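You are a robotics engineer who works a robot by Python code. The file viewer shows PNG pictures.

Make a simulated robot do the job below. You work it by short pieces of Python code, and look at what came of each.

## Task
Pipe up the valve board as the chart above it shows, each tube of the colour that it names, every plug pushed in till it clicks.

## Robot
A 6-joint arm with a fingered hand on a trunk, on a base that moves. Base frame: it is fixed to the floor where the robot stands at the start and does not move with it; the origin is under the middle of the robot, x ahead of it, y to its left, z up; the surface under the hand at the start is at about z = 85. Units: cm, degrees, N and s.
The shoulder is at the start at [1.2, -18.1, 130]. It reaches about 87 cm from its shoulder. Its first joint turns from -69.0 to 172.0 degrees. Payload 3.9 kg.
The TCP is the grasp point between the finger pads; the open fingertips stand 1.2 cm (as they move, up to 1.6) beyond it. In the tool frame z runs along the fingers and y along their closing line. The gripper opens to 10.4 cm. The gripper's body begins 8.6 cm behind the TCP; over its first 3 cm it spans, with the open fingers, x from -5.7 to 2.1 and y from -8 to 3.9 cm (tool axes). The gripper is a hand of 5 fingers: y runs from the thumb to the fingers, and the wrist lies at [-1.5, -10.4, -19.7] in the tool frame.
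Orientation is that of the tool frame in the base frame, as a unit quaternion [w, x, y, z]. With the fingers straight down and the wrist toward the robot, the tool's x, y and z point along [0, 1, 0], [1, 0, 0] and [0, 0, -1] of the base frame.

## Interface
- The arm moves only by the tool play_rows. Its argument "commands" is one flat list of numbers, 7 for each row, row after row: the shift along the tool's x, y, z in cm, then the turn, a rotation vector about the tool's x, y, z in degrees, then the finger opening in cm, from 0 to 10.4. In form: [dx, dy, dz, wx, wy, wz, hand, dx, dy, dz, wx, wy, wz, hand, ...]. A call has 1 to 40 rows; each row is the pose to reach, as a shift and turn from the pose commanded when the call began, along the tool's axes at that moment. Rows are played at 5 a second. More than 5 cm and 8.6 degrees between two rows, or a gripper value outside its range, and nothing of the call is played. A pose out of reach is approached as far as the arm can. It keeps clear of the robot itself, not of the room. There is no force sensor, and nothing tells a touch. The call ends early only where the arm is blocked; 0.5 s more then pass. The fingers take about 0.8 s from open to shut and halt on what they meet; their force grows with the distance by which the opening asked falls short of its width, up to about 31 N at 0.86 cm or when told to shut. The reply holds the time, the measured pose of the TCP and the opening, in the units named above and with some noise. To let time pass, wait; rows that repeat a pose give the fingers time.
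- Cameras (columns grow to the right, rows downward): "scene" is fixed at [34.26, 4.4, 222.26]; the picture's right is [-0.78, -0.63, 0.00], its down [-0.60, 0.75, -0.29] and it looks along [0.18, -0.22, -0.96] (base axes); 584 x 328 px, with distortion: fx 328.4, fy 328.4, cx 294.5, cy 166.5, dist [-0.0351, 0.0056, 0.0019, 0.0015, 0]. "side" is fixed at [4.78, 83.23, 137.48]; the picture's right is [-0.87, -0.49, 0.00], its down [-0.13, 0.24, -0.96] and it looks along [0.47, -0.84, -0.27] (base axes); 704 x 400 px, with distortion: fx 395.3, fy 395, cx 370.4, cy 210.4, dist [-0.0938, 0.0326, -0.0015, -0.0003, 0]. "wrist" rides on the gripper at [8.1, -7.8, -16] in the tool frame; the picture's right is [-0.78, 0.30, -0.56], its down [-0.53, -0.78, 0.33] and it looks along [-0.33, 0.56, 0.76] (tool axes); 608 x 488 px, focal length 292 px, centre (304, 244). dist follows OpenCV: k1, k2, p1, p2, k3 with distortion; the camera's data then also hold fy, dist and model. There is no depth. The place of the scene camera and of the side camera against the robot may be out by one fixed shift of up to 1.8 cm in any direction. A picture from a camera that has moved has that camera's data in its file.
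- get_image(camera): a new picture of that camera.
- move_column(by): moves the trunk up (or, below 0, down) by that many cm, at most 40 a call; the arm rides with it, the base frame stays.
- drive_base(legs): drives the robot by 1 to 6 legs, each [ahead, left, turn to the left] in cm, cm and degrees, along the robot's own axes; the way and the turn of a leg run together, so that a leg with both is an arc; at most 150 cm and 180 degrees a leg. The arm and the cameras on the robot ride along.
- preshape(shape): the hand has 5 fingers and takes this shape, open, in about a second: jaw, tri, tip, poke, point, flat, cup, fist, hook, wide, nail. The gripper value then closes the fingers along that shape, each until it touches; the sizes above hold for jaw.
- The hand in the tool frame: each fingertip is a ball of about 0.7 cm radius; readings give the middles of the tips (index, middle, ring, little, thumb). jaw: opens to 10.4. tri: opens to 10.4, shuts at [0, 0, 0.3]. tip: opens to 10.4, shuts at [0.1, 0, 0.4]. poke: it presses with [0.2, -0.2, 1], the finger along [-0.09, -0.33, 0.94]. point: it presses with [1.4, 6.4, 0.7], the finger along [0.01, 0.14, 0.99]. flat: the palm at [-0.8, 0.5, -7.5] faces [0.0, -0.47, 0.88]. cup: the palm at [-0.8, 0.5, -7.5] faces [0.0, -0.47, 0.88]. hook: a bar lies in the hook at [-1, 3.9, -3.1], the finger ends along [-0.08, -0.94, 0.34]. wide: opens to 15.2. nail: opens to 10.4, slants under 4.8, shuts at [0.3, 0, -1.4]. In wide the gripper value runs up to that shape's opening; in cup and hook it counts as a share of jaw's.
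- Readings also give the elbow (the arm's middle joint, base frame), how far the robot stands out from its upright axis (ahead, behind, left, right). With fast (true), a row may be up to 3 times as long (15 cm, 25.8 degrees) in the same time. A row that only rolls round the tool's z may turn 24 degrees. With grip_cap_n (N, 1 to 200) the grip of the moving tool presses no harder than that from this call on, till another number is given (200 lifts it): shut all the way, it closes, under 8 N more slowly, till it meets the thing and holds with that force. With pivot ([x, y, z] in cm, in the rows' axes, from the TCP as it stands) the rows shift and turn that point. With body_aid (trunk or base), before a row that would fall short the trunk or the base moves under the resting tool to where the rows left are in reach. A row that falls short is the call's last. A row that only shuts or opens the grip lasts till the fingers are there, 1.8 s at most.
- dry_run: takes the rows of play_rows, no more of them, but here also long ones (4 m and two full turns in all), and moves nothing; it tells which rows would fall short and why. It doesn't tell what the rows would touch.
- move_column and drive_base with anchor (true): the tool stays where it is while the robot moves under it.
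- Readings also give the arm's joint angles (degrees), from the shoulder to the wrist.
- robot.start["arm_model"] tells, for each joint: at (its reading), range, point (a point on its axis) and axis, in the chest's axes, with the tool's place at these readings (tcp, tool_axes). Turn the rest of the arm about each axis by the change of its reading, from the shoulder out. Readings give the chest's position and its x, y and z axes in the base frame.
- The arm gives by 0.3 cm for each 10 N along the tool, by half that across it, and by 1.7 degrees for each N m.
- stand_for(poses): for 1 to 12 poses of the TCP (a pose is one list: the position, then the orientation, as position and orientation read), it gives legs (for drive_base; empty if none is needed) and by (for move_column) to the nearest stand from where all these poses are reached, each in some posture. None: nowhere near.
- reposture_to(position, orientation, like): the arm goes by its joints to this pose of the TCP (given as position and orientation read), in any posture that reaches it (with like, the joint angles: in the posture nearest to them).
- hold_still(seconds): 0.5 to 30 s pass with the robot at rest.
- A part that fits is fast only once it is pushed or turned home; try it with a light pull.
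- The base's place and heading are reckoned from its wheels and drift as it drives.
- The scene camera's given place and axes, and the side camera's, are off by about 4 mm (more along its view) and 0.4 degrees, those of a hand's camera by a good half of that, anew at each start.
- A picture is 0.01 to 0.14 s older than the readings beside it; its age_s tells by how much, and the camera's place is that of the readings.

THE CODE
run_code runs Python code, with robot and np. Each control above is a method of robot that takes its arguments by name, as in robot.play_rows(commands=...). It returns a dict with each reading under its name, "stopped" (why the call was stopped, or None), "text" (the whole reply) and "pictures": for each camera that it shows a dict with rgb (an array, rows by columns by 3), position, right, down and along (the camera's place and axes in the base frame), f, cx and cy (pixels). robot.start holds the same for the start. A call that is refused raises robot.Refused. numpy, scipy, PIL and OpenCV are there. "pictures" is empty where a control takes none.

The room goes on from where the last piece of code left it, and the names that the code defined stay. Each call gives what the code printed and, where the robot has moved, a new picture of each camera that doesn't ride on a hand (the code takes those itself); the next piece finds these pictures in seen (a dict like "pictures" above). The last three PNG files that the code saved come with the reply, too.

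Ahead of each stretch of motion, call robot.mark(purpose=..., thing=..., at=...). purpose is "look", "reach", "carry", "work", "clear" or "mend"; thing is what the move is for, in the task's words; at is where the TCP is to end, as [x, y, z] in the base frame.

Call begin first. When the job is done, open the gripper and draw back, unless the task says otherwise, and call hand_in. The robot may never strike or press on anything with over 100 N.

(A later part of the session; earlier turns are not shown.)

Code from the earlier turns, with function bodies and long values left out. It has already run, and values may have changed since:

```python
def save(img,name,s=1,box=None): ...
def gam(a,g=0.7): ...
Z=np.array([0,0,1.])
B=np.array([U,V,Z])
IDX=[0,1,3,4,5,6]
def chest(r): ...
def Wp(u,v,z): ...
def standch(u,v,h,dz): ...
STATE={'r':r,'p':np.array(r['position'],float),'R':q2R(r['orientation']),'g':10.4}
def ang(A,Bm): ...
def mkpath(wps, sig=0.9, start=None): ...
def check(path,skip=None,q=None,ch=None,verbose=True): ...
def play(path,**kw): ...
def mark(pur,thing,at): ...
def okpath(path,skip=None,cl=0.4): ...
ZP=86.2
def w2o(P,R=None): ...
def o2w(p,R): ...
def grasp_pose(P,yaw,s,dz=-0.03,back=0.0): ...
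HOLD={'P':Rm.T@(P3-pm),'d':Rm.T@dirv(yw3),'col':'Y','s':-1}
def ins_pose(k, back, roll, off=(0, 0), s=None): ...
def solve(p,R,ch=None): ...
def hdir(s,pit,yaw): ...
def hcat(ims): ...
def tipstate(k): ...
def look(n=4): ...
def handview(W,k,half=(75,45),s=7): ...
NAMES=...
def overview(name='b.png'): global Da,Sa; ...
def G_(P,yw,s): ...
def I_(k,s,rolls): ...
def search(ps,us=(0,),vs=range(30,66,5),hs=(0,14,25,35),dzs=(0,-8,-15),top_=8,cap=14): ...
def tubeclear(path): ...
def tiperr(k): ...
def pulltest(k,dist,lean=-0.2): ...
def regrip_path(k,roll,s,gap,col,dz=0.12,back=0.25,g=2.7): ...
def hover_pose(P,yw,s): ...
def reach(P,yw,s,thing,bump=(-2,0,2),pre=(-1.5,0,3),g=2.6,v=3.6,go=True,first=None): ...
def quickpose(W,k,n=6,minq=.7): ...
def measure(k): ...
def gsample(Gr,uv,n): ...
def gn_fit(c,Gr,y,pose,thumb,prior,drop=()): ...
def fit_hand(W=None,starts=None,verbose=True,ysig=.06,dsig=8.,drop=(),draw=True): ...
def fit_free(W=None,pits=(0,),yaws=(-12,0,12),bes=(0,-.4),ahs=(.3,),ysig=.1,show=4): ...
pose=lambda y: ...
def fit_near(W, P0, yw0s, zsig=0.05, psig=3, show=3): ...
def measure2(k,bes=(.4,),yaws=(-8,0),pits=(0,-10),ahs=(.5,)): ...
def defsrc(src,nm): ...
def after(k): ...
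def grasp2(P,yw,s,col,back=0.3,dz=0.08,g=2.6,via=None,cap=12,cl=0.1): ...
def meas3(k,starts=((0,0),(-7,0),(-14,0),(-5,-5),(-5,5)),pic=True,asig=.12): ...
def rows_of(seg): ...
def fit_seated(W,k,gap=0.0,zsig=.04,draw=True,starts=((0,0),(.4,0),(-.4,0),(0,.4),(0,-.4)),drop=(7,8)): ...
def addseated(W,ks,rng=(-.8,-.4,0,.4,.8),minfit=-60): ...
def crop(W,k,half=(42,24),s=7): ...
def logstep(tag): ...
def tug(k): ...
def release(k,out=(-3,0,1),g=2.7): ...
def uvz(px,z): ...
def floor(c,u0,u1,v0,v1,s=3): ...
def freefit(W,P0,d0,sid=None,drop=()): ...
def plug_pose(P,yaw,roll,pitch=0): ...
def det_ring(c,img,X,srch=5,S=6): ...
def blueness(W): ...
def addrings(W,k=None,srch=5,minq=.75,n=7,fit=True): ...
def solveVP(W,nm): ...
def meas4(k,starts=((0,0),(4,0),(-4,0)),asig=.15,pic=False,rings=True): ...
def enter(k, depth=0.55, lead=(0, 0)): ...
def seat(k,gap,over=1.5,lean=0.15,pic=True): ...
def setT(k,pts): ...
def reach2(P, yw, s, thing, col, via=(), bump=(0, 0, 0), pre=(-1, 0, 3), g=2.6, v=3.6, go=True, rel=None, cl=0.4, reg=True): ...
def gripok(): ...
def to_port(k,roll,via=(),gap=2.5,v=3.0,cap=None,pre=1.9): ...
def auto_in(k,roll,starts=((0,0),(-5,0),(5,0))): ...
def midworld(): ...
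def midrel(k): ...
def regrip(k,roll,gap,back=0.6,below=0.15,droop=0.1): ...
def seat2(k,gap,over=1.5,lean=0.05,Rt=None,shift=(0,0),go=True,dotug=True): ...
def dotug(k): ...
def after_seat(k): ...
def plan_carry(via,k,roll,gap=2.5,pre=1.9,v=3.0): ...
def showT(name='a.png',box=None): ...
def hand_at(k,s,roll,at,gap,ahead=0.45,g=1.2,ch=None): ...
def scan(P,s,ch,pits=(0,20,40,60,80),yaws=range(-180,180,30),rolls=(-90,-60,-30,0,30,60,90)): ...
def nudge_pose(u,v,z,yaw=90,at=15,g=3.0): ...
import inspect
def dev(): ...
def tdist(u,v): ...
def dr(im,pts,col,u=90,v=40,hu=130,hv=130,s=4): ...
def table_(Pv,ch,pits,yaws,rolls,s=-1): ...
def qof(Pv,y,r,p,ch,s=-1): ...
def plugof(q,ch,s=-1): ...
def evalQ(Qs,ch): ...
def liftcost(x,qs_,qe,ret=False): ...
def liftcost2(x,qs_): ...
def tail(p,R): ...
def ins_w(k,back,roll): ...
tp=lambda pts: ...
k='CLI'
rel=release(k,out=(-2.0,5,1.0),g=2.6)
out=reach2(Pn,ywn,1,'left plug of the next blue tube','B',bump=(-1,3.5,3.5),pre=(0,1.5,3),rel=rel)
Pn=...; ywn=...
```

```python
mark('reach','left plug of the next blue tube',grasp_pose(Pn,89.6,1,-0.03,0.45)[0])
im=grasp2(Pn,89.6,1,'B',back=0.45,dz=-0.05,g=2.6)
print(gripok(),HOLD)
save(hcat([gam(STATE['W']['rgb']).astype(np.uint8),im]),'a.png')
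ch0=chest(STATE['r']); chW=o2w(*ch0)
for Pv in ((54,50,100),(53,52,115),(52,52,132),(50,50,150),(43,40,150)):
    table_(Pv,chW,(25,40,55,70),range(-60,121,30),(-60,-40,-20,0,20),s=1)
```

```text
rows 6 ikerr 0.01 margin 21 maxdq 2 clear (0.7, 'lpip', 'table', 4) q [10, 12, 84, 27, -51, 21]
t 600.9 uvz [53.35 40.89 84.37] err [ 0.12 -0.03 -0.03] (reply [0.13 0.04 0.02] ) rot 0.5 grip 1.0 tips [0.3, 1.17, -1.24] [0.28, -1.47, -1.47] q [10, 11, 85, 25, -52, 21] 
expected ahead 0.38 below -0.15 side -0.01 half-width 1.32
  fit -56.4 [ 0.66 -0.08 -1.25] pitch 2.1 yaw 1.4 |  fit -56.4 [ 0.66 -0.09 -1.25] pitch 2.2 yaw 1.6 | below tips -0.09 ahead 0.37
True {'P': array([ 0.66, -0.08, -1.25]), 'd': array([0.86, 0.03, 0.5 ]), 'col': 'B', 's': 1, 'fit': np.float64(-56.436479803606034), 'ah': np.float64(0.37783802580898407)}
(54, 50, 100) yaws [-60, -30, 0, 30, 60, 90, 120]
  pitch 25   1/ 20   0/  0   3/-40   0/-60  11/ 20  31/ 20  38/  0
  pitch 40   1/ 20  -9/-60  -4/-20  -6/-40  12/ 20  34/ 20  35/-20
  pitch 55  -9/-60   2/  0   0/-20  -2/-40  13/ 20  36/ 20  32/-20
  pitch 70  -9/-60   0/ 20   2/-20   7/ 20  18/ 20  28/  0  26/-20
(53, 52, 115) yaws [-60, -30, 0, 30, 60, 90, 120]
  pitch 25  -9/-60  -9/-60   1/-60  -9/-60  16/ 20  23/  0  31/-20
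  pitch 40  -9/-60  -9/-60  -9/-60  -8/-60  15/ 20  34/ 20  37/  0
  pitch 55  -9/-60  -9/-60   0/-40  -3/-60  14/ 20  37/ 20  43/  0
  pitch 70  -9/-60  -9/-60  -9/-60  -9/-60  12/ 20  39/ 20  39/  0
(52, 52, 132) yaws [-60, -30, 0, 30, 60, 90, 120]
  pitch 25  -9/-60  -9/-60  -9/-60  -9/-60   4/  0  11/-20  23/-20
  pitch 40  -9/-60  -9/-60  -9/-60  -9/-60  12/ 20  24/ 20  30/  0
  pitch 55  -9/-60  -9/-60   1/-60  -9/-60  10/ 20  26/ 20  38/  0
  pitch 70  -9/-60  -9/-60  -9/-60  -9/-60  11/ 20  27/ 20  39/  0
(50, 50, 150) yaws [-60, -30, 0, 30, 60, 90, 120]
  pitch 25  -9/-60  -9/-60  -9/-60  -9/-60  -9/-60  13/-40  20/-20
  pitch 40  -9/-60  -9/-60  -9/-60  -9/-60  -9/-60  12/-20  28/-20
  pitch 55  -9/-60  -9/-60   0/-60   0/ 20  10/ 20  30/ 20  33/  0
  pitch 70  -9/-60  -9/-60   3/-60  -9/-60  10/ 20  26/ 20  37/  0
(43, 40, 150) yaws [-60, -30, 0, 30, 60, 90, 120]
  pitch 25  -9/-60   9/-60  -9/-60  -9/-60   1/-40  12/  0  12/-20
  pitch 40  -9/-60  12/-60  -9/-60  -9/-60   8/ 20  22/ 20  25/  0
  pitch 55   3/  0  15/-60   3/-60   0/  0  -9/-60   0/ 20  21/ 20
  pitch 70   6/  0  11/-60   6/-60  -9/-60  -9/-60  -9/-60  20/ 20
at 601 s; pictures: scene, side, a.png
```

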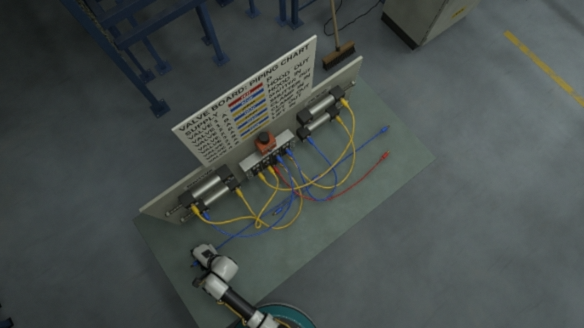

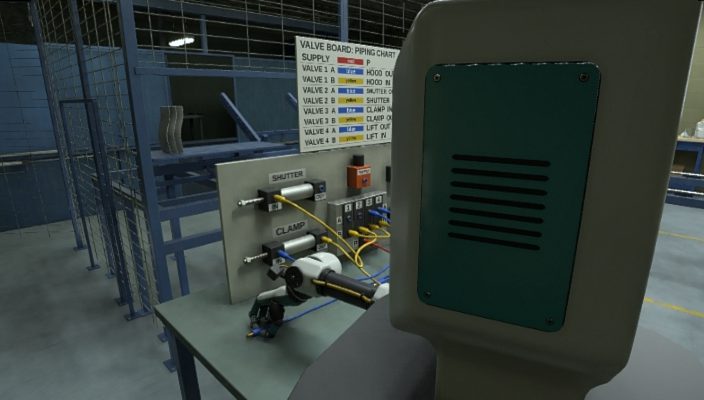

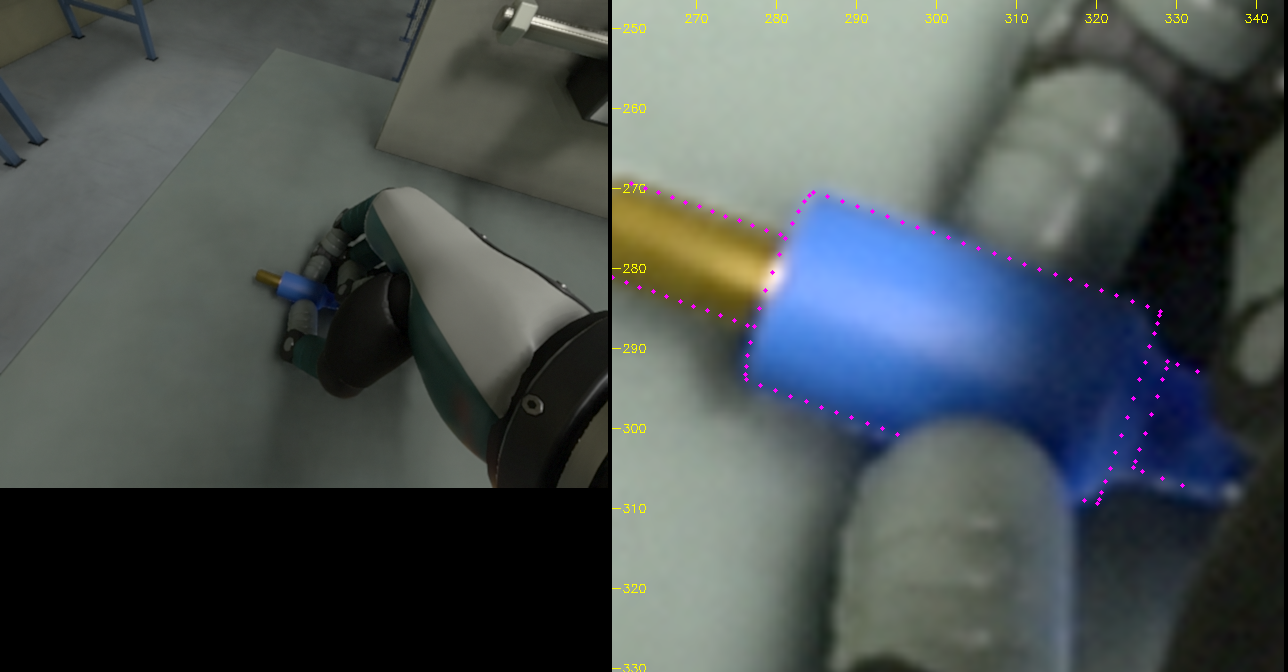

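```python
ws=[PP(55.6,46,90,92,0,10,2.0),PP(55,51,101,96,5,33,2.8),PP(54,54,117,100,8,52,3.2),PP(53.5,55,133,102,12,60,3.0),PP(53,53,142,100,15,64,2.0),PP(52,46,151.5,100,18,66,1.6)]
path=plan(ws); qs(path,4)
for Pv in ((47,36,151),(43,28,151),(44,22,145),(45,14,135),(48,6,123)):
    table_(Pv,chW,(35,50,65),range(-60,121,30),(-60,-40,-20,0,20),s=1)
```

```text
tubes {'Y1': (8.1, 'w7b', 10), 'Y2': (17.2, 'w7', 0), 'R': (35.1, 'w7b', 0), 'Y4': (40.2, 'w7b', 0), 'B3': (36.9, 'w7b', 0), 'Y3': (30.0, 'w7b', 0), 'B4': (6.2, 'palm', 0)}
rows 34 ikerr 0.01 margin 21 maxdq 5 clear (0.7, 'lpip', 'table', 0) q [59, 41, 101, 104, -74, 82]
True [[56.0, 43.0, 86.0], [56.0, 45.0, 89.0], [55.0, 49.0, 95.0], [55.0, 52.0, 103.0], [54.0, 53.0, 112.0], [54.0, 54.0, 122.0], [54.0, 55.0, 130.0], [53.0, 54.0, 137.0], [53.0, 53.0, 143.0], [52.0, 50.0, 147.0], [52.0, 47.0, 150.0], [52.0, 46.0, 152.0]]
[[10, 12, 84, 27, -51, 21], [11, 13, 90, 38, -55, 22], [14, 17, 97, 58, -61, 30], [19, 21, 104, 73, -64, 43], [28, 24, 109, 80, -67, 57], [39, 26, 109, 85, -70, 70], [47, 30, 109, 90, -70, 78], [53, 37, 105, 98, -71, 81], [59, 41, 101, 104, -73, 82]]
(47, 36, 151) yaws [-60, -30, 0, 30, 60, 90, 120]
  pitch 35  -9/-60  17/-60   9/-60   8/-20  10/ 20  17/  0  15/  0
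  pitch 50   6/ 20  15/-60  12/-60   6/-20   8/-60  17/ 20  24/  0
  pitch 65  10/  0  16/-40  15/-60   8/-60   6/-60   1/ 20  20/ 20
(43, 28, 151) yaws [-60, -30, 0, 30, 60, 90, 120]
  pitch 35   6/-60  25/-60  20/-60  11/-60  -9/-60   9/ 20  14/  0
  pitch 50   9/ 20  22/-40  23/-60  14/-60  -9/-60  -9/-60   3/  0
  pitch 65  16/ 20  23/-40  26/-60  19/-60   1/-60  -9/-60  13/ 20
(44, 22, 145) yaws [-60, -30, 0, 30, 60, 90, 120]
  pitch 35   1/-60  19/-60  27/-60   7/-60  -9/-60  -9/-60   0/  0
  pitch 50   6/ 20  18/-40  31/-60  12/-60  -9/-60  -9/-60  -9/-60
  pitch 65  18/ 20  23/-20  29/-60  16/-60  -9/-60  -9/-60   8/ 20
(45, 14, 135) yaws [-60, -30, 0, 30, 60, 90, 120]
  pitch 35  -9/-60   9/-60  20/-60  -9/-60  -9/-60  -9/-60  -9/-60
  pitch 50  -9/-60   8/-40  19/-60  -9/-60  -9/-60  -9/-60  -9/-60
  pitch 65   9/ 20  13/-20  18/-40  16/-60  -9/-60  -9/-60  -9/-60
(48, 6, 123) yaws [-60, -30, 0, 30, 60, 90, 120]
  pitch 35  -9/-60   5/-40  18/-60  -9/-60  -9/-60   0/ 20   4/-20
  pitch 50   2/ 20   8/-20  17/-40  -9/-60  -9/-60   8/ 20   8/-20
  pitch 65   5/  0   9/-20   8/-60  -9/-60  -9/-60   1/ 20   6/-20
at 601 s; pictures: scene, side
```

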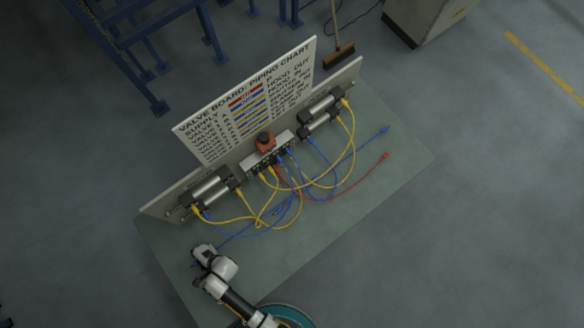

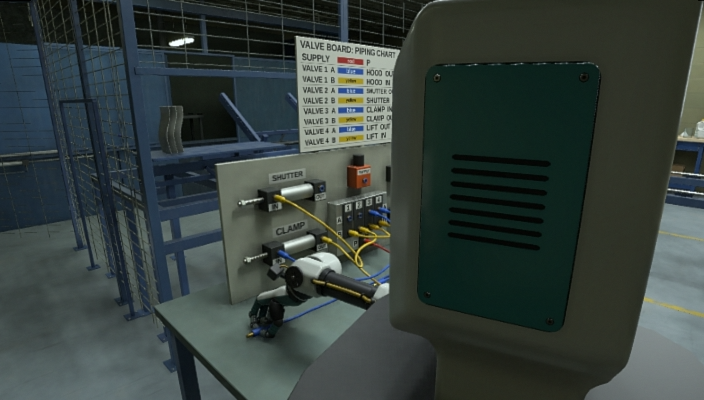

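```python
defsrc('''def optpath(qs_,K0,way,far,ch,qt=None,wq=.04,wp=.5,dl0=22,mg0=15,cl0=3.,n=40,endw=3.,nfev=80,hl=19,verbose=True,q6max=-24):
    # way: desired plug path (u,v,z); far: (u,v) of the lying end; K0: initial joint knots
    way=np.array(way,float); L=np.r_[0,np.cumsum(np.linalg.norm(np.diff(way,axis=0),axis=1))]; tt=np.linspace(0,1,n); Wd=np.array([np.interp(tt*L[-1],L,way[:,i]) for i in range(3)]).T
    TB=np.vstack([dens(T)[::3] for T in TUBES.values()])@B.T; bx=np.array([b for k_,b in BOX.items() if k_!='table'],float)
    def f(x,ret=False):
        K=np.vstack([qs_,x.reshape(-1,6)]); Qs=CubicSpline(np.linspace(0,1,len(K)),K,bc_type='natural')(tt)
        Pp,d,C,rad,R=evalQ(Qs,ch); h=np.maximum(Pp[:,2]-86,0); nat=np.radians(np.minimum(90,94*(1-np.exp(-h/hl)))); az=np.arctan2(Pp[:,1]-far[1],Pp[:,0]-far[0])
        dn=np.c_[np.cos(nat)*np.cos(az),np.cos(nat)*np.sin(az),np.sin(nat)]; dl=np.degrees(np.arccos(np.clip((d*dn).sum(1),-1,1))); mg=margin(Qs)
        cb=(np.linalg.norm(np.maximum(0,np.maximum(bx[None,None,:,:,0]-C[:,:,None],C[:,:,None]-bx[None,None,:,:,1])),axis=3).min(2)-rad).min(1)
        ct=(np.sqrt(((C[:,:,None]-TB[None,None])**2).sum(3)).min(2)-rad-.35).min(1); zb=(C[:,:,2]-rad)[:,[1,2,5,6,7,8,9,10,11,12,13,14,15,16,17,18]].min(1)-85.06
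        if ret: return Qs,Pp,dl,mg,cb,ct,zb
        ramp=np.minimum(tt*15,1)
        r=[np.maximum(dl-dl0,0)*.25,np.maximum(mg0-mg,0),np.maximum(cl0*ramp-cb,0)*2,np.maximum(cl0*ramp-ct,0)*2,np.maximum(.6+2*ramp-zb,0)*2,((Pp-Wd)*wp).ravel(),(Pp[-1]-Wd[-1])*endw,(np.diff(Qs,axis=0)*.08).ravel(),np.maximum(Qs[:,4]-q6max,0)*.5]
        if qt is not None: r.append((Qs[-1]-qt)*wq)
        return np.concatenate(r)
    s=least_squares(f,np.array(K0,float).ravel(),max_nfev=nfev); o=f(s.x,True); print('cost %.1f maxdl %.0f minmg %.0f box %.1f tube %.1f'%(s.cost,o[2].max(),o[3].min(),o[4].min(),o[5].min()))
    if verbose:
        for i in list(range(0,n-1,4))+[n-1]: q=np.zeros(7); q[IDX]=o[0][i]; print(np.round(o[0][i]).astype(int).tolist(),plugof(q,ch,HOLD['s'])[:4],int(o[2][i]),int(o[3][i]))
    return s.cost,np.vstack([qs_,s.x.reshape(-1,6)])
''','optpath')
defsrc('''def qrows(KK,n,a=5,b=2.6,v0=.25,v1=.22):
    ch=chest(STATE['r']); spl=CubicSpline(np.linspace(0,1,len(KK)),KK,bc_type='natural'); q=np.zeros(7); q[IDX]=KK[0]; resync(); pf,Rf,_,_=fk(q,ch); dp=STATE['p']-pf; dR=STATE['R']@Rf.T
    S=np.linspace(0,1,200); PR=[]
    for s_ in S: q[IDX]=spl(s_); PR.append(fk(q,ch)[:2])
    c=np.r_[0,np.cumsum([np.hypot(np.linalg.norm(x[0]-y[0])/3.2,ang(x[1],y[1])/7.5) for x,y in zip(PR,PR[1:])])]
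    tt=np.linspace(0,1,n+1)[1:]; vel=np.minimum(np.minimum(v0+tt*a,1),v1+(1-tt)*b); ss=np.interp(np.cumsum(vel)/vel.sum()*c[-1],c,S); path=[]
    for s_ in ss: q[IDX]=spl(s_); p,R,_,_=fk(q,ch); path.append((p+dp,dR@R,0))
    print('step %.1f cm %.1f deg'%(max(np.linalg.norm(x[0]-y[0]) for x,y in zip(path,path[1:])),max(ang(x[1],y[1]) for x,y in zip(path,path[1:])))); return path
''','qrows')
qn=np.array(STATE['r']['joint angles'],float)
qH=qof((43,28,151),0,-55,65,chW,1)[0]; print(np.round(qH[IDX]), np.round(qof((45,14,135),0,-45,60,chW,1)[0][IDX]))
way=[(55.7,42.6,86),(55.3,50,98),(54,54,117),(53.5,54,133),(53,51,143),(51,43,151.5)]
res=[]
for K0 in ([[14,15,95,45,-55,30],[22,15,105,45,-45,60],[35,10,110,20,-35,100],[50,5,105,-20,-35,130],[60,0,95,-50,-45,150]],[[14,15,95,45,-55,30],[22,20,105,70,-60,50],[35,25,110,80,-60,70],[50,25,110,60,-45,100],[55,15,110,20,-35,130]]):
    res.append(optpath(qn[IDX],K0,way,(54.5,-16),chW,qt=qH[IDX],wq=.05))
```

```text
[  46.    1.  108. -109.  -76.  107.] [ 12.  36. 116. -72. -96. 130.]
cost 14.2 maxdl 23 minmg 15 box 9.6 tube 6.5
[10, 11, 85, 25, -52, 21] (array([56., 42., 86.]), 89, 0, 0) 3 20
[8, 11, 94, 31, -50, 31] (array([56., 46., 92.]), 85, 13, -1) 14 18
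[6, 10, 103, 36, -48, 39] (array([55., 49., 98.]), 83, 28, -2) 20 16
[5, 10, 110, 41, -44, 46] (array([ 55.,  52., 106.]), 84, 41, -5) 22 15
[6, 9, 116, 43, -42, 52] (array([ 54.,  53., 113.]), 86, 51, -9) 21 15
[10, 7, 121, 41, -42, 58] (array([ 54.,  54., 120.]), 91, 58, -14) 22 15
[14, 4, 124, 37, -41, 63] (array([ 54.,  54., 127.]), 101, 64, -27) 20 16
[19, 0, 126, 34, -35, 66] (array([ 53.,  53., 135.]), 124, 69, -56) 17 15
[24, -4, 126, 20, -30, 72] (array([ 53.,  51., 142.]), 141, 69, -82) 18 14
[30, -7, 124, -9, -27, 86] (array([ 53.,  46., 147.]), 134, 67, -93) 20 16
[34, -8, 122, -36, -27, 99] (array([ 51.,  43., 151.]), 125, 65, -101) 22 14
cost 14.4 maxdl 22 minmg 15 box 9.6 tube 6.5
[10, 11, 85, 25, -52, 21] (array([56., 42., 86.]), 89, 0, 0) 3 20
[8, 11, 94, 31, -51, 31] (array([56., 46., 92.]), 85, 14, -1) 14 18
[6, 10, 103, 36, -49, 41] (array([55., 49., 99.]), 82, 28, 0) 20 16
[6, 10, 110, 40, -46, 50] (array([ 55.,  52., 106.]), 80, 41, 0) 22 15
[7, 8, 116, 41, -44, 57] (array([ 54.,  53., 113.]), 81, 52, -2) 21 14
[10, 6, 122, 37, -46, 64] (array([ 54.,  54., 120.]), 84, 58, -6) 22 15
[15, 3, 126, 32, -47, 69] (array([ 54.,  54., 127.]), 90, 64, -15) 21 15
[21, -1, 128, 26, -45, 73] (array([ 53.,  53., 135.]), 104, 70, -34) 17 15
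[26, -5, 129, 14, -43, 78] (array([ 53.,  51., 141.]), 119, 72, -59) 16 15
[32, -7, 129, -4, -42, 85] (array([ 53.,  47., 147.]), 123, 72, -76) 16 14
[37, -8, 129, -21, -42, 91] (array([ 51.,  43., 151.]), 123, 73, -89) 15 14
at 601 s; pictures: none, as the robot has not moved
```

```python
defsrc(inspect.getsource(optpath).replace("np.maximum(Qs[:,4]-q6max,0)*.5]","np.maximum(Qs[:,4]-q6max,0)*.5,np.maximum(-1-Qs[:,1],0)*1.]"),'optpath')
way=[(55.7,42.6,86),(55.3,50,98),(54.5,53,117),(54.5,52,133),(54,48,143),(52,41,151.5)]
c_,KK=optpath(qn[IDX],res[1][1][1:],way,(54.5,-16),chW,qt=qH[IDX],wq=.05,q6max=-30)
path=qrows(KK,36); ok=okpath(path); tubeclear(path)
```

```text
cost 12.7 maxdl 23 minmg 15 box 9.6 tube 6.5
[10, 11, 85, 25, -52, 21] (array([56., 42., 86.]), 89, 0, 0) 3 20
[8, 11, 94, 31, -51, 31] (array([56., 46., 92.]), 85, 14, 0) 14 18
[6, 11, 103, 36, -49, 41] (array([55., 49., 98.]), 82, 28, 0) 20 16
[5, 10, 110, 40, -45, 50] (array([ 55.,  51., 105.]), 81, 41, -1) 22 15
[6, 9, 116, 39, -42, 57] (array([ 55.,  52., 113.]), 81, 52, -5) 21 15
[10, 6, 121, 34, -43, 64] (array([ 55.,  53., 120.]), 84, 58, -10) 22 15
[14, 4, 125, 29, -42, 70] (array([ 55.,  52., 127.]), 90, 64, -21) 20 15
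[19, 1, 126, 24, -37, 75] (array([ 54.,  51., 135.]), 110, 71, -45) 16 16
[24, 0, 126, 11, -32, 82] (array([ 54.,  48., 141.]), 128, 71, -73) 16 18
[30, -1, 124, -14, -30, 93] (array([ 54.,  44., 147.]), 126, 68, -87) 20 20
[34, -1, 122, -36, -30, 104] (array([ 52.,  41., 151.]), 120, 65, -97) 22 21
step 2.8 cm 4.6 deg
rows 36 ikerr 0.01 margin 16 maxdq 7 clear (1.2, 'lpip', 'table', 0) q [34, 0, 121, -37, -30, 106]
tubes {'Y1': (12.0, 'w7b', 0), 'Y2': (17.5, 'w7', 0), 'R': (35.4, 'w7b', 0), 'Y4': (40.5, 'w7b', 0), 'B3': (37.2, 'w7b', 0), 'Y3': (30.3, 'w7b', 0), 'B4': (6.3, 'palm', 0)}
at 601 s; pictures: scene, side
```

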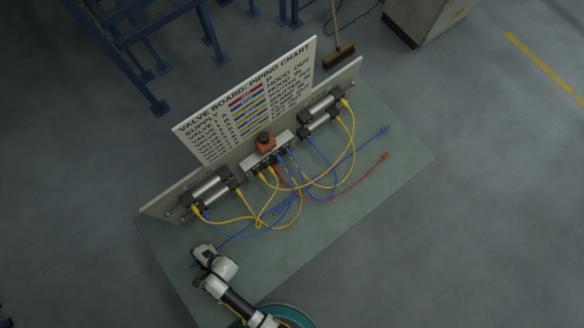

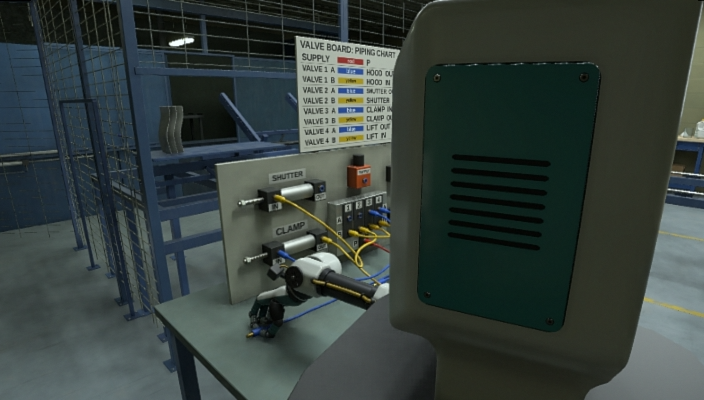

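```python
mark('carry','blue tube out from under the others',path[-1][0]); play([(STATE['p'],STATE['R'],0)]+path,grip_cap_n=31)
W=look(6); im=fit_hand(starts=[(0,0),(5,0),(-5,0)]); save(hcat([gam(W['rgb']).astype(np.uint8),im]),'a.png'); overview()
```

```text
t 609.4 uvz [ 51.14  39.6  151.21] err [ 0.23  0.03 -0.12] (reply [ 0.08  0.15 -0.21] ) rot 0.6 grip 0.85 tips [0.27, 1.09, -1.32] [0.24, -1.4, -1.45] q [34, -2, 122, -36, -30, 103] 
  fit -83.0 [ 0.63 -0.05 -1.16] pitch 1.9 yaw 0.9 |  fit -81.5 [ 0.64 -0.05 -1.17] pitch 7.2 yaw 3.3 | below tips 0.01 ahead 0.44
at 613 s; pictures: scene, side, a.png, b.png
```

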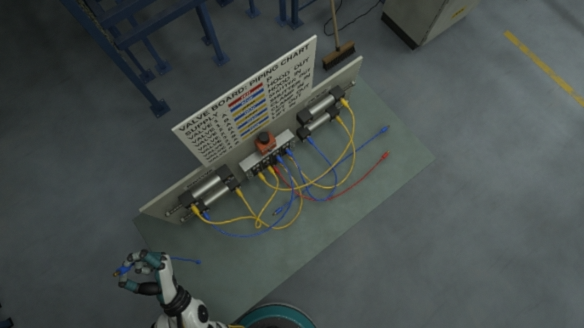

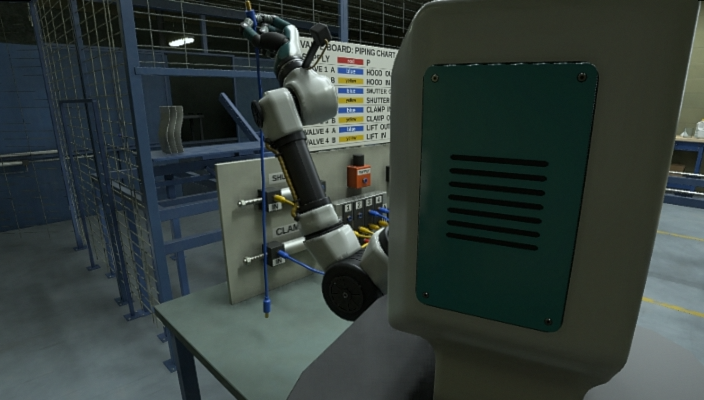

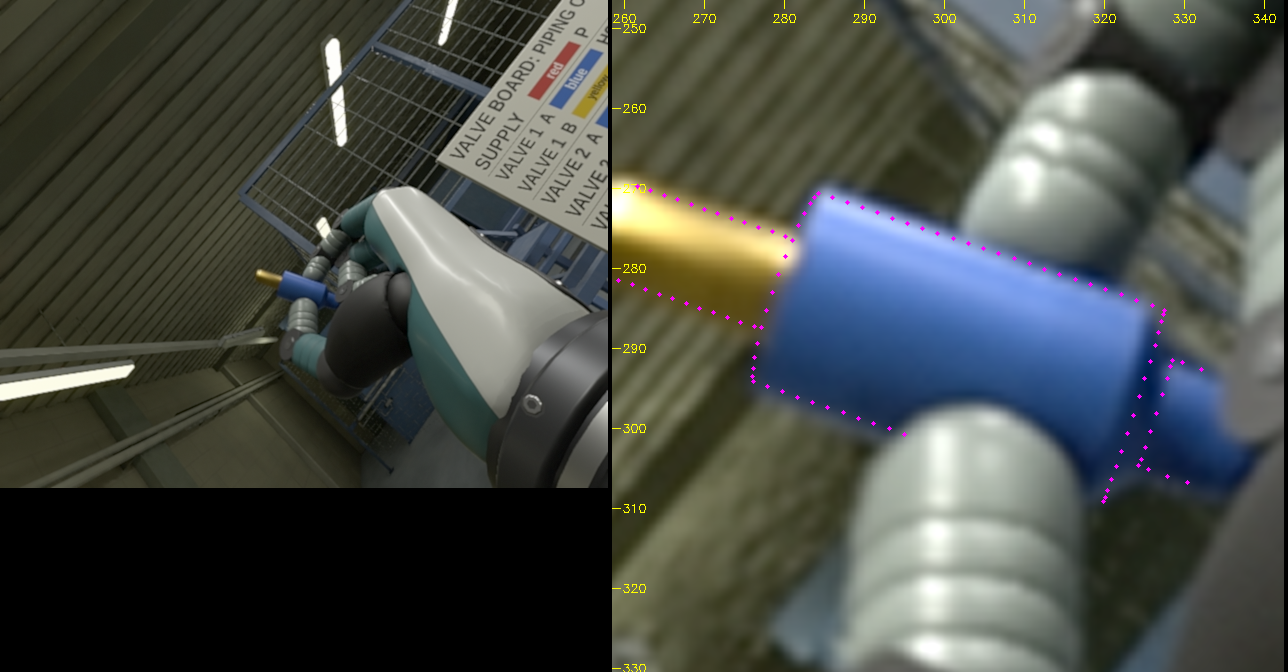

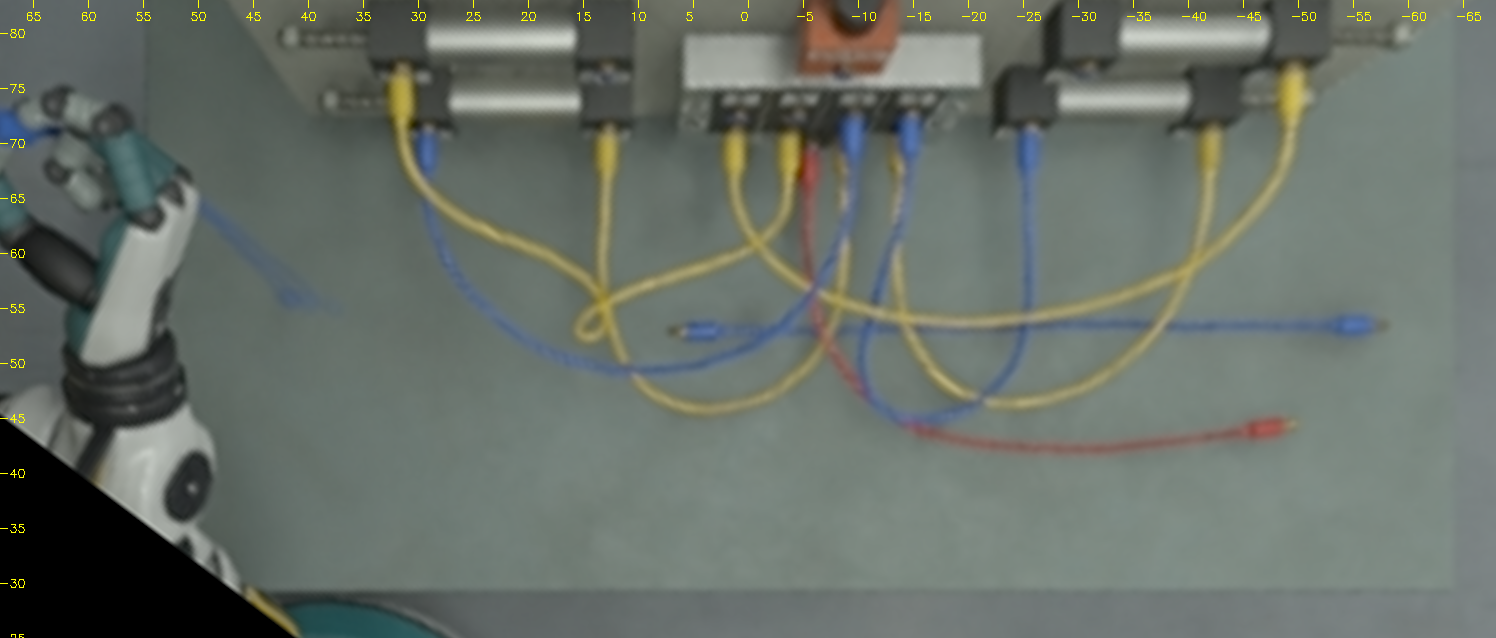

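```python
o=search([I_('2A',1,(0,)),G_(Wp(44,32,ZP),75,1),I_('SHO',1,(0,-15))],us=(-2,),vs=range(30,54,4),hs=(5,10,15,20,25),dzs=(4.5,),top_=8,cap=20)
chs=w2o(*standch(-2,42,15,4.5))
for roll in (8,4,0,-4,-8,-12):
    hand_at('2A',1,roll,28,0,ch=chs); hand_at('2A',1,roll,18,1.2,ch=chs)
```

```text
(np.float64(56.4), (-2, 50, 20, 4.5), [19, 25, 17])
(np.float64(54.8), (-2, 50, 15, 4.5), [14, 21, 22])
(np.float64(54.8), (-2, 46, 20, 4.5), [23, 18, 16])
(np.float64(52.0), (-2, 46, 15, 4.5), [19, 13, 21])
(np.float64(51.4), (-2, 46, 25, 4.5), [23, 23, 11])
(np.float64(50.7), (-2, 50, 25, 4.5), [18, 25, 12])
(np.float64(45.8), (-2, 42, 25, 4.5), [29, 15, 10])
(np.float64(45.5), (-2, 42, 20, 4.5), [26, 10, 16])
2A 1 roll 8 at 28 gap 0 m 25 (-0.4, 'mpip', '3A') {'B4': (0.0, 'rpip')}
2A 1 roll 8 at 18 gap 1.2 m 22 (0.3, 'ipip', '3A') {'B4': (0.3, 'mpip')}
2A 1 roll 4 at 28 gap 0 m 25 (-0.3, 'mpip', '3A') {'B4': (0.2, 'rpip')}
2A 1 roll 4 at 18 gap 1.2 m 22 (0.4, 'mpip', '3A') {'B4': (0.6, 'mpip')}
2A 1 roll 0 at 28 gap 0 m 24 (-0.2, 'mpip', '3A') {'B4': (0.3, 'rpip')}
2A 1 roll 0 at 18 gap 1.2 m 22 (0.5, 'mpip', '3A') {'B4': (0.8, 'mpip')}
2A 1 roll -4 at 28 gap 0 m 24 (-0.1, 'mpip', '3A') {'B4': (0.5, 'rpip')}
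2A 1 roll -4 at 18 gap 1.2 m 21 (0.7, 'mpip', '3A') {'B4': (1.0, 'mpip')}
2A 1 roll -8 at 28 gap 0 m 23 (0.1, 'mpip', '3A') {'B4': (0.8, 'rpip')}
2A 1 roll -8 at 18 gap 1.2 m 21 (0.4, 'cam', 'sh') {'B4': (1.3, 'mpip')}
2A 1 roll -12 at 28 gap 0 m 22 (0.4, 'mpip', '3A') {'Y1': (1.2, 'w6'), 'B4': (1.0, 'rpip')}
2A 1 roll -12 at 18 gap 1.2 m 20 (-0.7, 'cam', 'sh') {'B4': (1.5, 'mpip')}
at 613 s; pictures: none, as the robot has not moved
```

```python
k='2A'; ROLL=-6
HOLD.update(P=np.array([0.63,-0.05,-1.16]),d=hdir(1,1.5,0.8))
qn=np.array(STATE['r']['joint angles'],float)
pv,Rv=ins_pose(k,6,ROLL); qv,m=solve(pv,Rv); print(np.round(qv[IDX]),m)
way=[(52,41,151.5),(45,37,151.5),(42.5,30,148),(43,19,138),(46,8,124),(51,1,112),(56,-1.5,106)]
K0=[[42,0,115,-80,-55,112],[35,12,112,-95,-80,112],[18,30,115,-75,-95,125],[10,35,105,-45,-95,130],[15,35,85,-20,-85,125]]
c_,KK=optpath(qn[IDX],K0,way,(41,37),chW,qt=qv[IDX],wq=.12,dl0=35,mg0=12,q6max=-28)
defsrc('''def tailclear(KK,far,ch):
    spl=CubicSpline(np.linspace(0,1,len(KK)),KK,bc_type='natural'); out=[]
    for s_ in np.linspace(0,1,11):
        q=np.zeros(7); q[IDX]=spl(s_); p,R,pts,axs=fk(q,ch); P=B@(p+R@HOLD['P']); d=B@R@HOLD['d']; h=P[2]-86
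        F=np.array([far[0],far[1],86.]) if h<61 else np.r_[P[:2]-d[:2]*6,P[2]-61]; c1=P-d*min(h*.6,14); c2=np.r_[(P[:2]+F[:2])/2-d[:2]*5,86+max(0,h-45)*.8]; t=np.linspace(.1,1,30)[:,None]
        T=(1-t)**3*P+3*(1-t)**2*t*c1+3*(1-t)*t**2*c2+t**3*F; a=pts[4]-6.1*axs[4]; A=np.vstack([a+(pts[2]-a)*np.linspace(0,1,8)[:,None],pts[2]+(pts[1]-pts[2])*np.linspace(0,1,6)[:,None],pts[4]])@B.T
        out.append(round(float(np.linalg.norm(T[:,None]-A[None],axis=2).min()-5.5)))
    print('tail to arm',out)
''','tailclear')
tailclear(KK,(41,37),chW)
```

```text
[ 12.  47.  72.  -2. -69. 111.] 31.382073289971444
cost 27.1 maxdl 41 minmg 12 box 9.9 tube 5.0
[34, -2, 122, -36, -30, 103] (array([ 52.,  41., 151.]), 121, 65, -97) 23 20
[28, 1, 129, -57, -35, 112] (array([ 46.,  36., 151.]), 106, 63, -99) 25 14
[23, 8, 132, -74, -46, 120] (array([ 43.,  32., 149.]), 86, 64, -96) 24 11
[17, 18, 128, -84, -65, 128] (array([ 43.,  26., 144.]), 56, 67, -83) 22 16
[11, 29, 120, -86, -84, 133] (array([ 43.,  20., 138.]), 30, 65, -72) 24 23
[4, 36, 114, -82, -94, 136] (array([ 44.,  15., 133.]), 15, 59, -65) 31 20
[1, 39, 106, -75, -99, 141] (array([ 45.,  11., 127.]), 2, 54, -56) 35 15
[4, 36, 95, -68, -103, 152] (array([ 47.,   7., 121.]), -16, 55, -39) 30 12
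[8, 35, 86, -57, -101, 160] (array([ 49.,   4., 116.]), -32, 51, -20) 29 12
[10, 37, 81, -39, -94, 159] (array([ 53.,   0., 110.]), -36, 38, -7) 36 13
[10, 41, 79, -22, -85, 155] (array([ 56.,  -1., 106.]), -33, 28, 1) 41 17
tail to arm [11, 10, 10, 8, 6, 5, 6, 6, 7, 9, 10]
at 613 s; pictures: none, as the robot has not moved
```

```python
way=[(52,41,151.5),(43,38,150.5),(40.5,31,148),(41,20,139),(44,9,125),(49.5,1.5,113),(55,-1.5,106.5)]
c_,KK2=optpath(qn[IDX],np.vstack([KK[1:2]*.6+KK[0:1]*.4,KK[1:]]),way,(40,37),chW,qt=qv[IDX],wq=.12,dl0=35,mg0=10,q6max=-28,wp=.8)
tailclear(KK2,(40,37),chW)
p1=qrows(KK2,38,a=1.6,b=9,v0=.25,v1=.8)
pv,Rv=ins_pose(k,2.8,ROLL); pw,_=ins_pose(k,4.7,ROLL)
rest=mkpath([(pw+0.5*Z,Rv,0,2.6),(pv,Rv,0,1.1)],sig=0.6,start=p1[-1])
path=p1+rest[1:]; print(len(path)); check(path,k); tubeclear(path); print(np.array([B@o2wP(p+R@HOLD['P']) for p,R,g in path[::2]]).round(0).tolist())
print([round(float(np.linalg.norm(x[0]-y[0])),1) for x,y in zip(path,path[1:])],[round(float(ang(x[1],y[1])),1) for x,y in zip(path,path[1:])])
print(robot.dry_run(commands=rows_of(path[:40]))['text'][:200])
```

```text
cost 29.3 maxdl 42 minmg 10 box 10.8 tube 5.6
[34, -2, 122, -36, -30, 103] (array([ 52.,  41., 151.]), 121, 65, -97) 23 20
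[25, 1, 130, -61, -28, 110] (array([ 45.,  38., 150.]), 105, 57, -100) 31 13
[20, 4, 134, -78, -39, 117] (array([ 41.,  33., 148.]), 87, 58, -98) 30 9
[19, 11, 132, -86, -63, 124] (array([ 40.,  27., 144.]), 54, 70, -80) 18 12
[15, 20, 125, -86, -84, 132] (array([ 41.,  21., 139.]), 13, 74, -51) 15 19
[9, 30, 117, -82, -97, 138] (array([ 42.,  16., 134.]), 0, 68, -46) 21 18
[2, 37, 110, -75, -103, 139] (array([ 43.,  12., 128.]), -6, 57, -47) 32 11
[0, 38, 101, -66, -105, 148] (array([ 45.,   7., 122.]), -14, 52, -40) 34 9
[3, 37, 91, -57, -102, 160] (array([ 48.,   4., 116.]), -29, 52, -22) 29 11
[7, 38, 84, -40, -95, 160] (array([ 52.,   0., 110.]), -35, 40, -8) 34 11
[10, 41, 80, -24, -88, 154] (array([ 55.,  -1., 106.]), -33, 28, -1) 42 18
tail to arm [11, 9, 9, 9, 8, 7, 6, 6, 7, 8, 10]
step 2.9 cm 5.7 deg
47
rows 47 ikerr 0.00 margin 9 maxdq 9 clear (1.7, 'itip', '3A', 46) q [23, 42, 61, -7, -65, 106]
tubes {'Y1': (3.6, 'ttip', 45), 'Y2': (4.8, 'itip', 46), 'R': (8.5, 'itip', 45), 'Y4': (7.2, 'rpip', 46), 'B3': (4.4, 'rpip', 46), 'Y3': (3.5, 'tip', 45), 'B4': (0.6, 'rpip', 46)}
[[52.0, 40.0, 151.0], [51.0, 40.0, 151.0], [49.0, 39.0, 151.0], [47.0, 38.0, 151.0], [45.0, 37.0, 150.0], [43.0, 35.0, 150.0], [42.0, 33.0, 148.0], [41.0, 30.0, 147.0], [41.0, 26.0, 145.0], [41.0, 23.0, 142.0], [42.0, 20.0, 138.0], [42.0, 16.0, 135.0], [43.0, 13.0, 131.0], [44.0, 10.0, 127.0], [46.0, 7.0, 122.0], [47.0, 4.0, 118.0], [50.0, 2.0, 114.0], [52.0, -0.0, 110.0], [55.0, -2.0, 107.0], [56.0, -2.0, 106.0], [58.0, -2.0, 104.0], [60.0, -2.0, 103.0], [62.0, -2.0, 102.0], [63.0, -2.0, 102.0]]
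[0.7, 0.8, 0.9, 1.0, 1.1, 1.2, 1.2, 1.3, 1.4, 1.4, 1.5, 1.7, 1.8, 1.9, 2.0, 2.1, 2.3, 2.4, 2.5, 2.6, 2.6, 2.6, 2.5, 2.5, 2.6, 2.7, 2.9, 2.9, 2.8, 2.7, 2.6, 2.5, 2.4, 2.3, 2.1, 2.0, 1.5, 0.9, 1.2, 1.2, 1.2, 1.2, 1.2, 1.1, 0.7, 0.1] [1.8, 2.0, 2.3, 2.5, 2.8, 3.0, 3.3, 3.5, 3.8, 4.1, 4.3, 4.4, 4.6, 4.8, 5.0, 5.1, 5.2, 5.0, 4.7, 4.3, 4.1, 4.2, 4.4, 4.5, 4.3, 3.8, 2.7, 2.8, 3.6, 4.0, 4.1, 4.4, 4.8, 5.2, 5.5, 5.7, 4.7, 5.5, 7.4, 7.6, 7.6, 7.5, 5.7, 1.4, 0.0, 0.0]
every row is in reach
fingertips at the last pose, as now bent (base frame): [[48.1, -17.0, 105.3], [45.9, -13.1, 107.3], [44.9, -12.0, 106.5], [44.1, -11.2, 105.9], [49.6, -15.2, 105.2]]
at 617 s; pictures: scene, side
```

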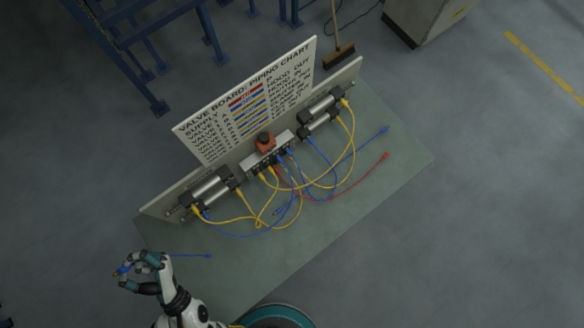

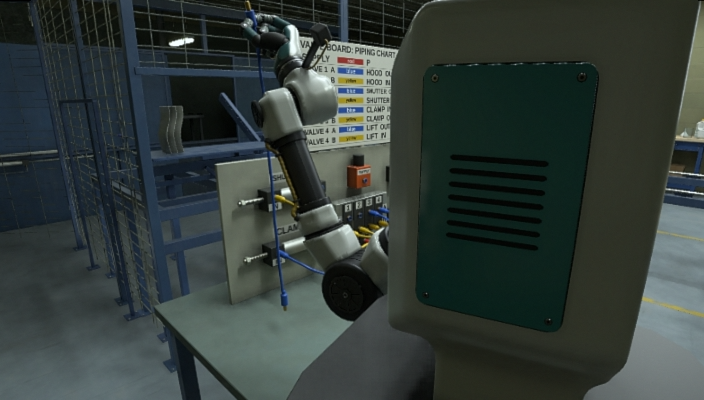

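```python
defsrc(inspect.getsource(optpath).replace("q6max=-24)","q6max=-24,pmax=90)").replace("np.minimum(90,94*","np.minimum(pmax,94*").replace("np.maximum(dl-dl0,0)*.25","np.maximum(dl-dl0,0)*.25*(np.minimum(1,(tt*4)**2) if pmax<90 else 1)"),'optpath')
way=[(52,41,151.5),(44,39,149.5),(41.5,32,146),(41.5,22,141),(43,12,130),(47,4,117),(55,-1.5,106.5)]
c_,KK2=optpath(qn[IDX],KK2[1:],way,(41,52),chW,qt=qv[IDX],wq=.12,dl0=20,mg0=10,q6max=-28,wp=.8,pmax=66)
tailclear(KK2,(40,40),chW)
```

```text
cost 71.9 maxdl 47 minmg 9 box 10.3 tube 3.1
[34, -2, 122, -36, -30, 103] (array([ 52.,  41., 151.]), 121, 65, -97) 46 20
[23, -1, 131, -49, -28, 133] (array([ 46.,  38., 149.]), 169, 71, -140) 35 13
[19, -1, 135, -65, -39, 146] (array([ 43.,  33., 147.]), -171, 74, -171) 26 9
[23, 1, 131, -81, -65, 140] (array([ 42.,  27., 143.]), -109, 85, 97) 18 12
[23, 12, 123, -85, -88, 135] (array([ 41.,  21., 138.]), -46, 76, 11) 15 21
[16, 27, 115, -79, -101, 141] (array([ 42.,  15., 134.]), -35, 72, -10) 18 13
[5, 35, 110, -70, -104, 154] (array([ 44.,  11., 128.]), -26, 69, -19) 21 10
[3, 36, 99, -65, -105, 162] (array([ 45.,   8., 122.]), -30, 64, -20) 21 9
[11, 33, 83, -62, -105, 162] (array([ 48.,   4., 116.]), -38, 55, -20) 22 9
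[15, 34, 75, -48, -98, 162] (array([ 52.,   1., 111.]), -42, 43, -10) 30 9
[15, 36, 73, -33, -90, 163] (array([ 55.,  -1., 106.]), -43, 34, 1) 34 9
tail to arm [11, 10, 10, 11, 9, 7, 7, 7, 6, 7, 9]
at 617 s; pictures: none, as the robot has not moved
```

```python
def tipx():
    r=robot.get_image(camera='side'); a=r['pictures']['side']['rgb'].astype(float)[290:325,235:310]; b=np.clip(a[...,2]-a[...,0]-25,0,None)
    return r['clock'],round(float((b.sum(0)*np.arange(235,310)).sum()/b.sum()),1)
print([tipx() for i in range(40)])
```

```text
Traceback (most recent call last):
  File "code368", line 4, in <module>
    print([tipx() for i in range(40)])
           ~~~~^^
  File "code368", line 3, in tipx
    return r['clock'],round(float((b.sum(0)*np.arange(235,310)).sum()/b.sum()),1)
           ~^^^^^^^^^
KeyError: 'clock'
at 620 s; pictures: none, as the robot has not moved
```

```python
def tipx():
    r=robot.get_image(camera='side'); a=r['pictures']['side']['rgb'].astype(float)[290:325,235:310]; b=np.clip(a[...,2]-a[...,0]-25,0,None)
    return round(float((b.sum(0)*np.arange(235,310)).sum()/b.sum()),1)
print([tipx() for i in range(24)])
```

```text
[279.3, 278.0, 277.7, 278.4, 280.3, 281.8, 282.8, 282.8, 281.7, 280.3, 278.8, 278.0, 278.3, 279.5, 281.1, 282.3, 282.9, 282.6, 281.5, 279.7, 278.1, 278.2, 279.5, 280.9]
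at 627 s; pictures: none, as the robot has not moved
```

```python
p1=qrows(KK2,35,a=1.8,b=9,v0=.25,v1=.85)
pv,Rv=ins_pose(k,2.8,ROLL); pw,_=ins_pose(k,4.7,ROLL)
rest=mkpath([(pw+0.6*Z,Rv,0,2.6),(pv,Rv,0,1.1)],sig=0.6,start=p1[-1])
path=p1+rest[1:-1]; path[-1]=(pv,Rv,0); print(len(path)); e,mm,w,q=check(path,k); tubeclear(path)
mx=max(ang(x[1],y[1]) for x,y in zip(path,path[1:])); print(mx); t=robot.dry_run(commands=rows_of(path[:40]))['text']; print(t[:60])
if t.startswith('every row') and mx<8.5 and e<.1:
    mark('carry','blue plug to '+NAMES[k],pv); play(path[:28]); play(path[28:]); W=look(10)
    nm=addrings(W,k,srch=6,minq=.88)
    im=fit_hand(starts=[(0,0),(6,0),(-6,0),(0,5),(0,-5),(-12,0),(-18,0)]); tipstate(k)
    save(hcat([gam(W['rgb']).astype(np.uint8),im]),'a.png'); save(handview(W,k,(75,45),9),'c.png'); overview()
```

```text
step 3.4 cm 6.9 deg
45
rows 45 ikerr 0.00 margin 9 maxdq 8 clear (1.7, 'itip', '3A', 44) q [23, 42, 61, -7, -65, 106]
tubes {'Y1': (2.7, 'w6', 34), 'Y2': (4.8, 'itip', 44), 'R': (8.5, 'itip', 44), 'Y4': (7.2, 'rpip', 44), 'B3': (4.4, 'rpip', 44), 'Y3': (3.5, 'tip', 44), 'B4': (0.6, 'rpip', 44)}
7.264259965885484
every row is in reach
fingertips at the last pose, as now be
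t 637.3 uvz [ 42.35   2.92 119.32] err [-0.03 -0.4   0.3 ] (reply [ 0.05 -0.39  0.38] ) rot 0.2 grip 0.67 tips [0.34, 0.99, -1.24] [0.24, -1.4, -1.45] q [6, 35, 92, -64, -106, 162] 
t 641.7 uvz [ 57.69  -5.18 100.68] err [ 0.04 -0.6   0.47] (reply [-0.18 -0.45  0.36] ) rot 0.5 grip 0.67 tips [0.29, 0.94, -1.23] [0.3, -1.4, -1.59] q [22, 43, 64, -7, -67, 106] 
W96 2A(-1.2,-2.2 q0.91 n104) 1A(-1.5,-2.3 q0.92 n175)
  fit -93.2 [ 0.64 -0.15 -1.18] pitch -5.5 yaw -1.7 |  fit -92.7 [ 0.65 -0.17 -1.21] pitch -6.2 yaw -2.0 | below tips 0.08 ahead 0.41
tip rel port (in,left,up) [-1.05 -0.34  0.84] gap face-mouth 2.74 dir yaw 2.8 pitch 6.8
at 642 s; pictures: scene, side, a.png, c.png, b.png
```

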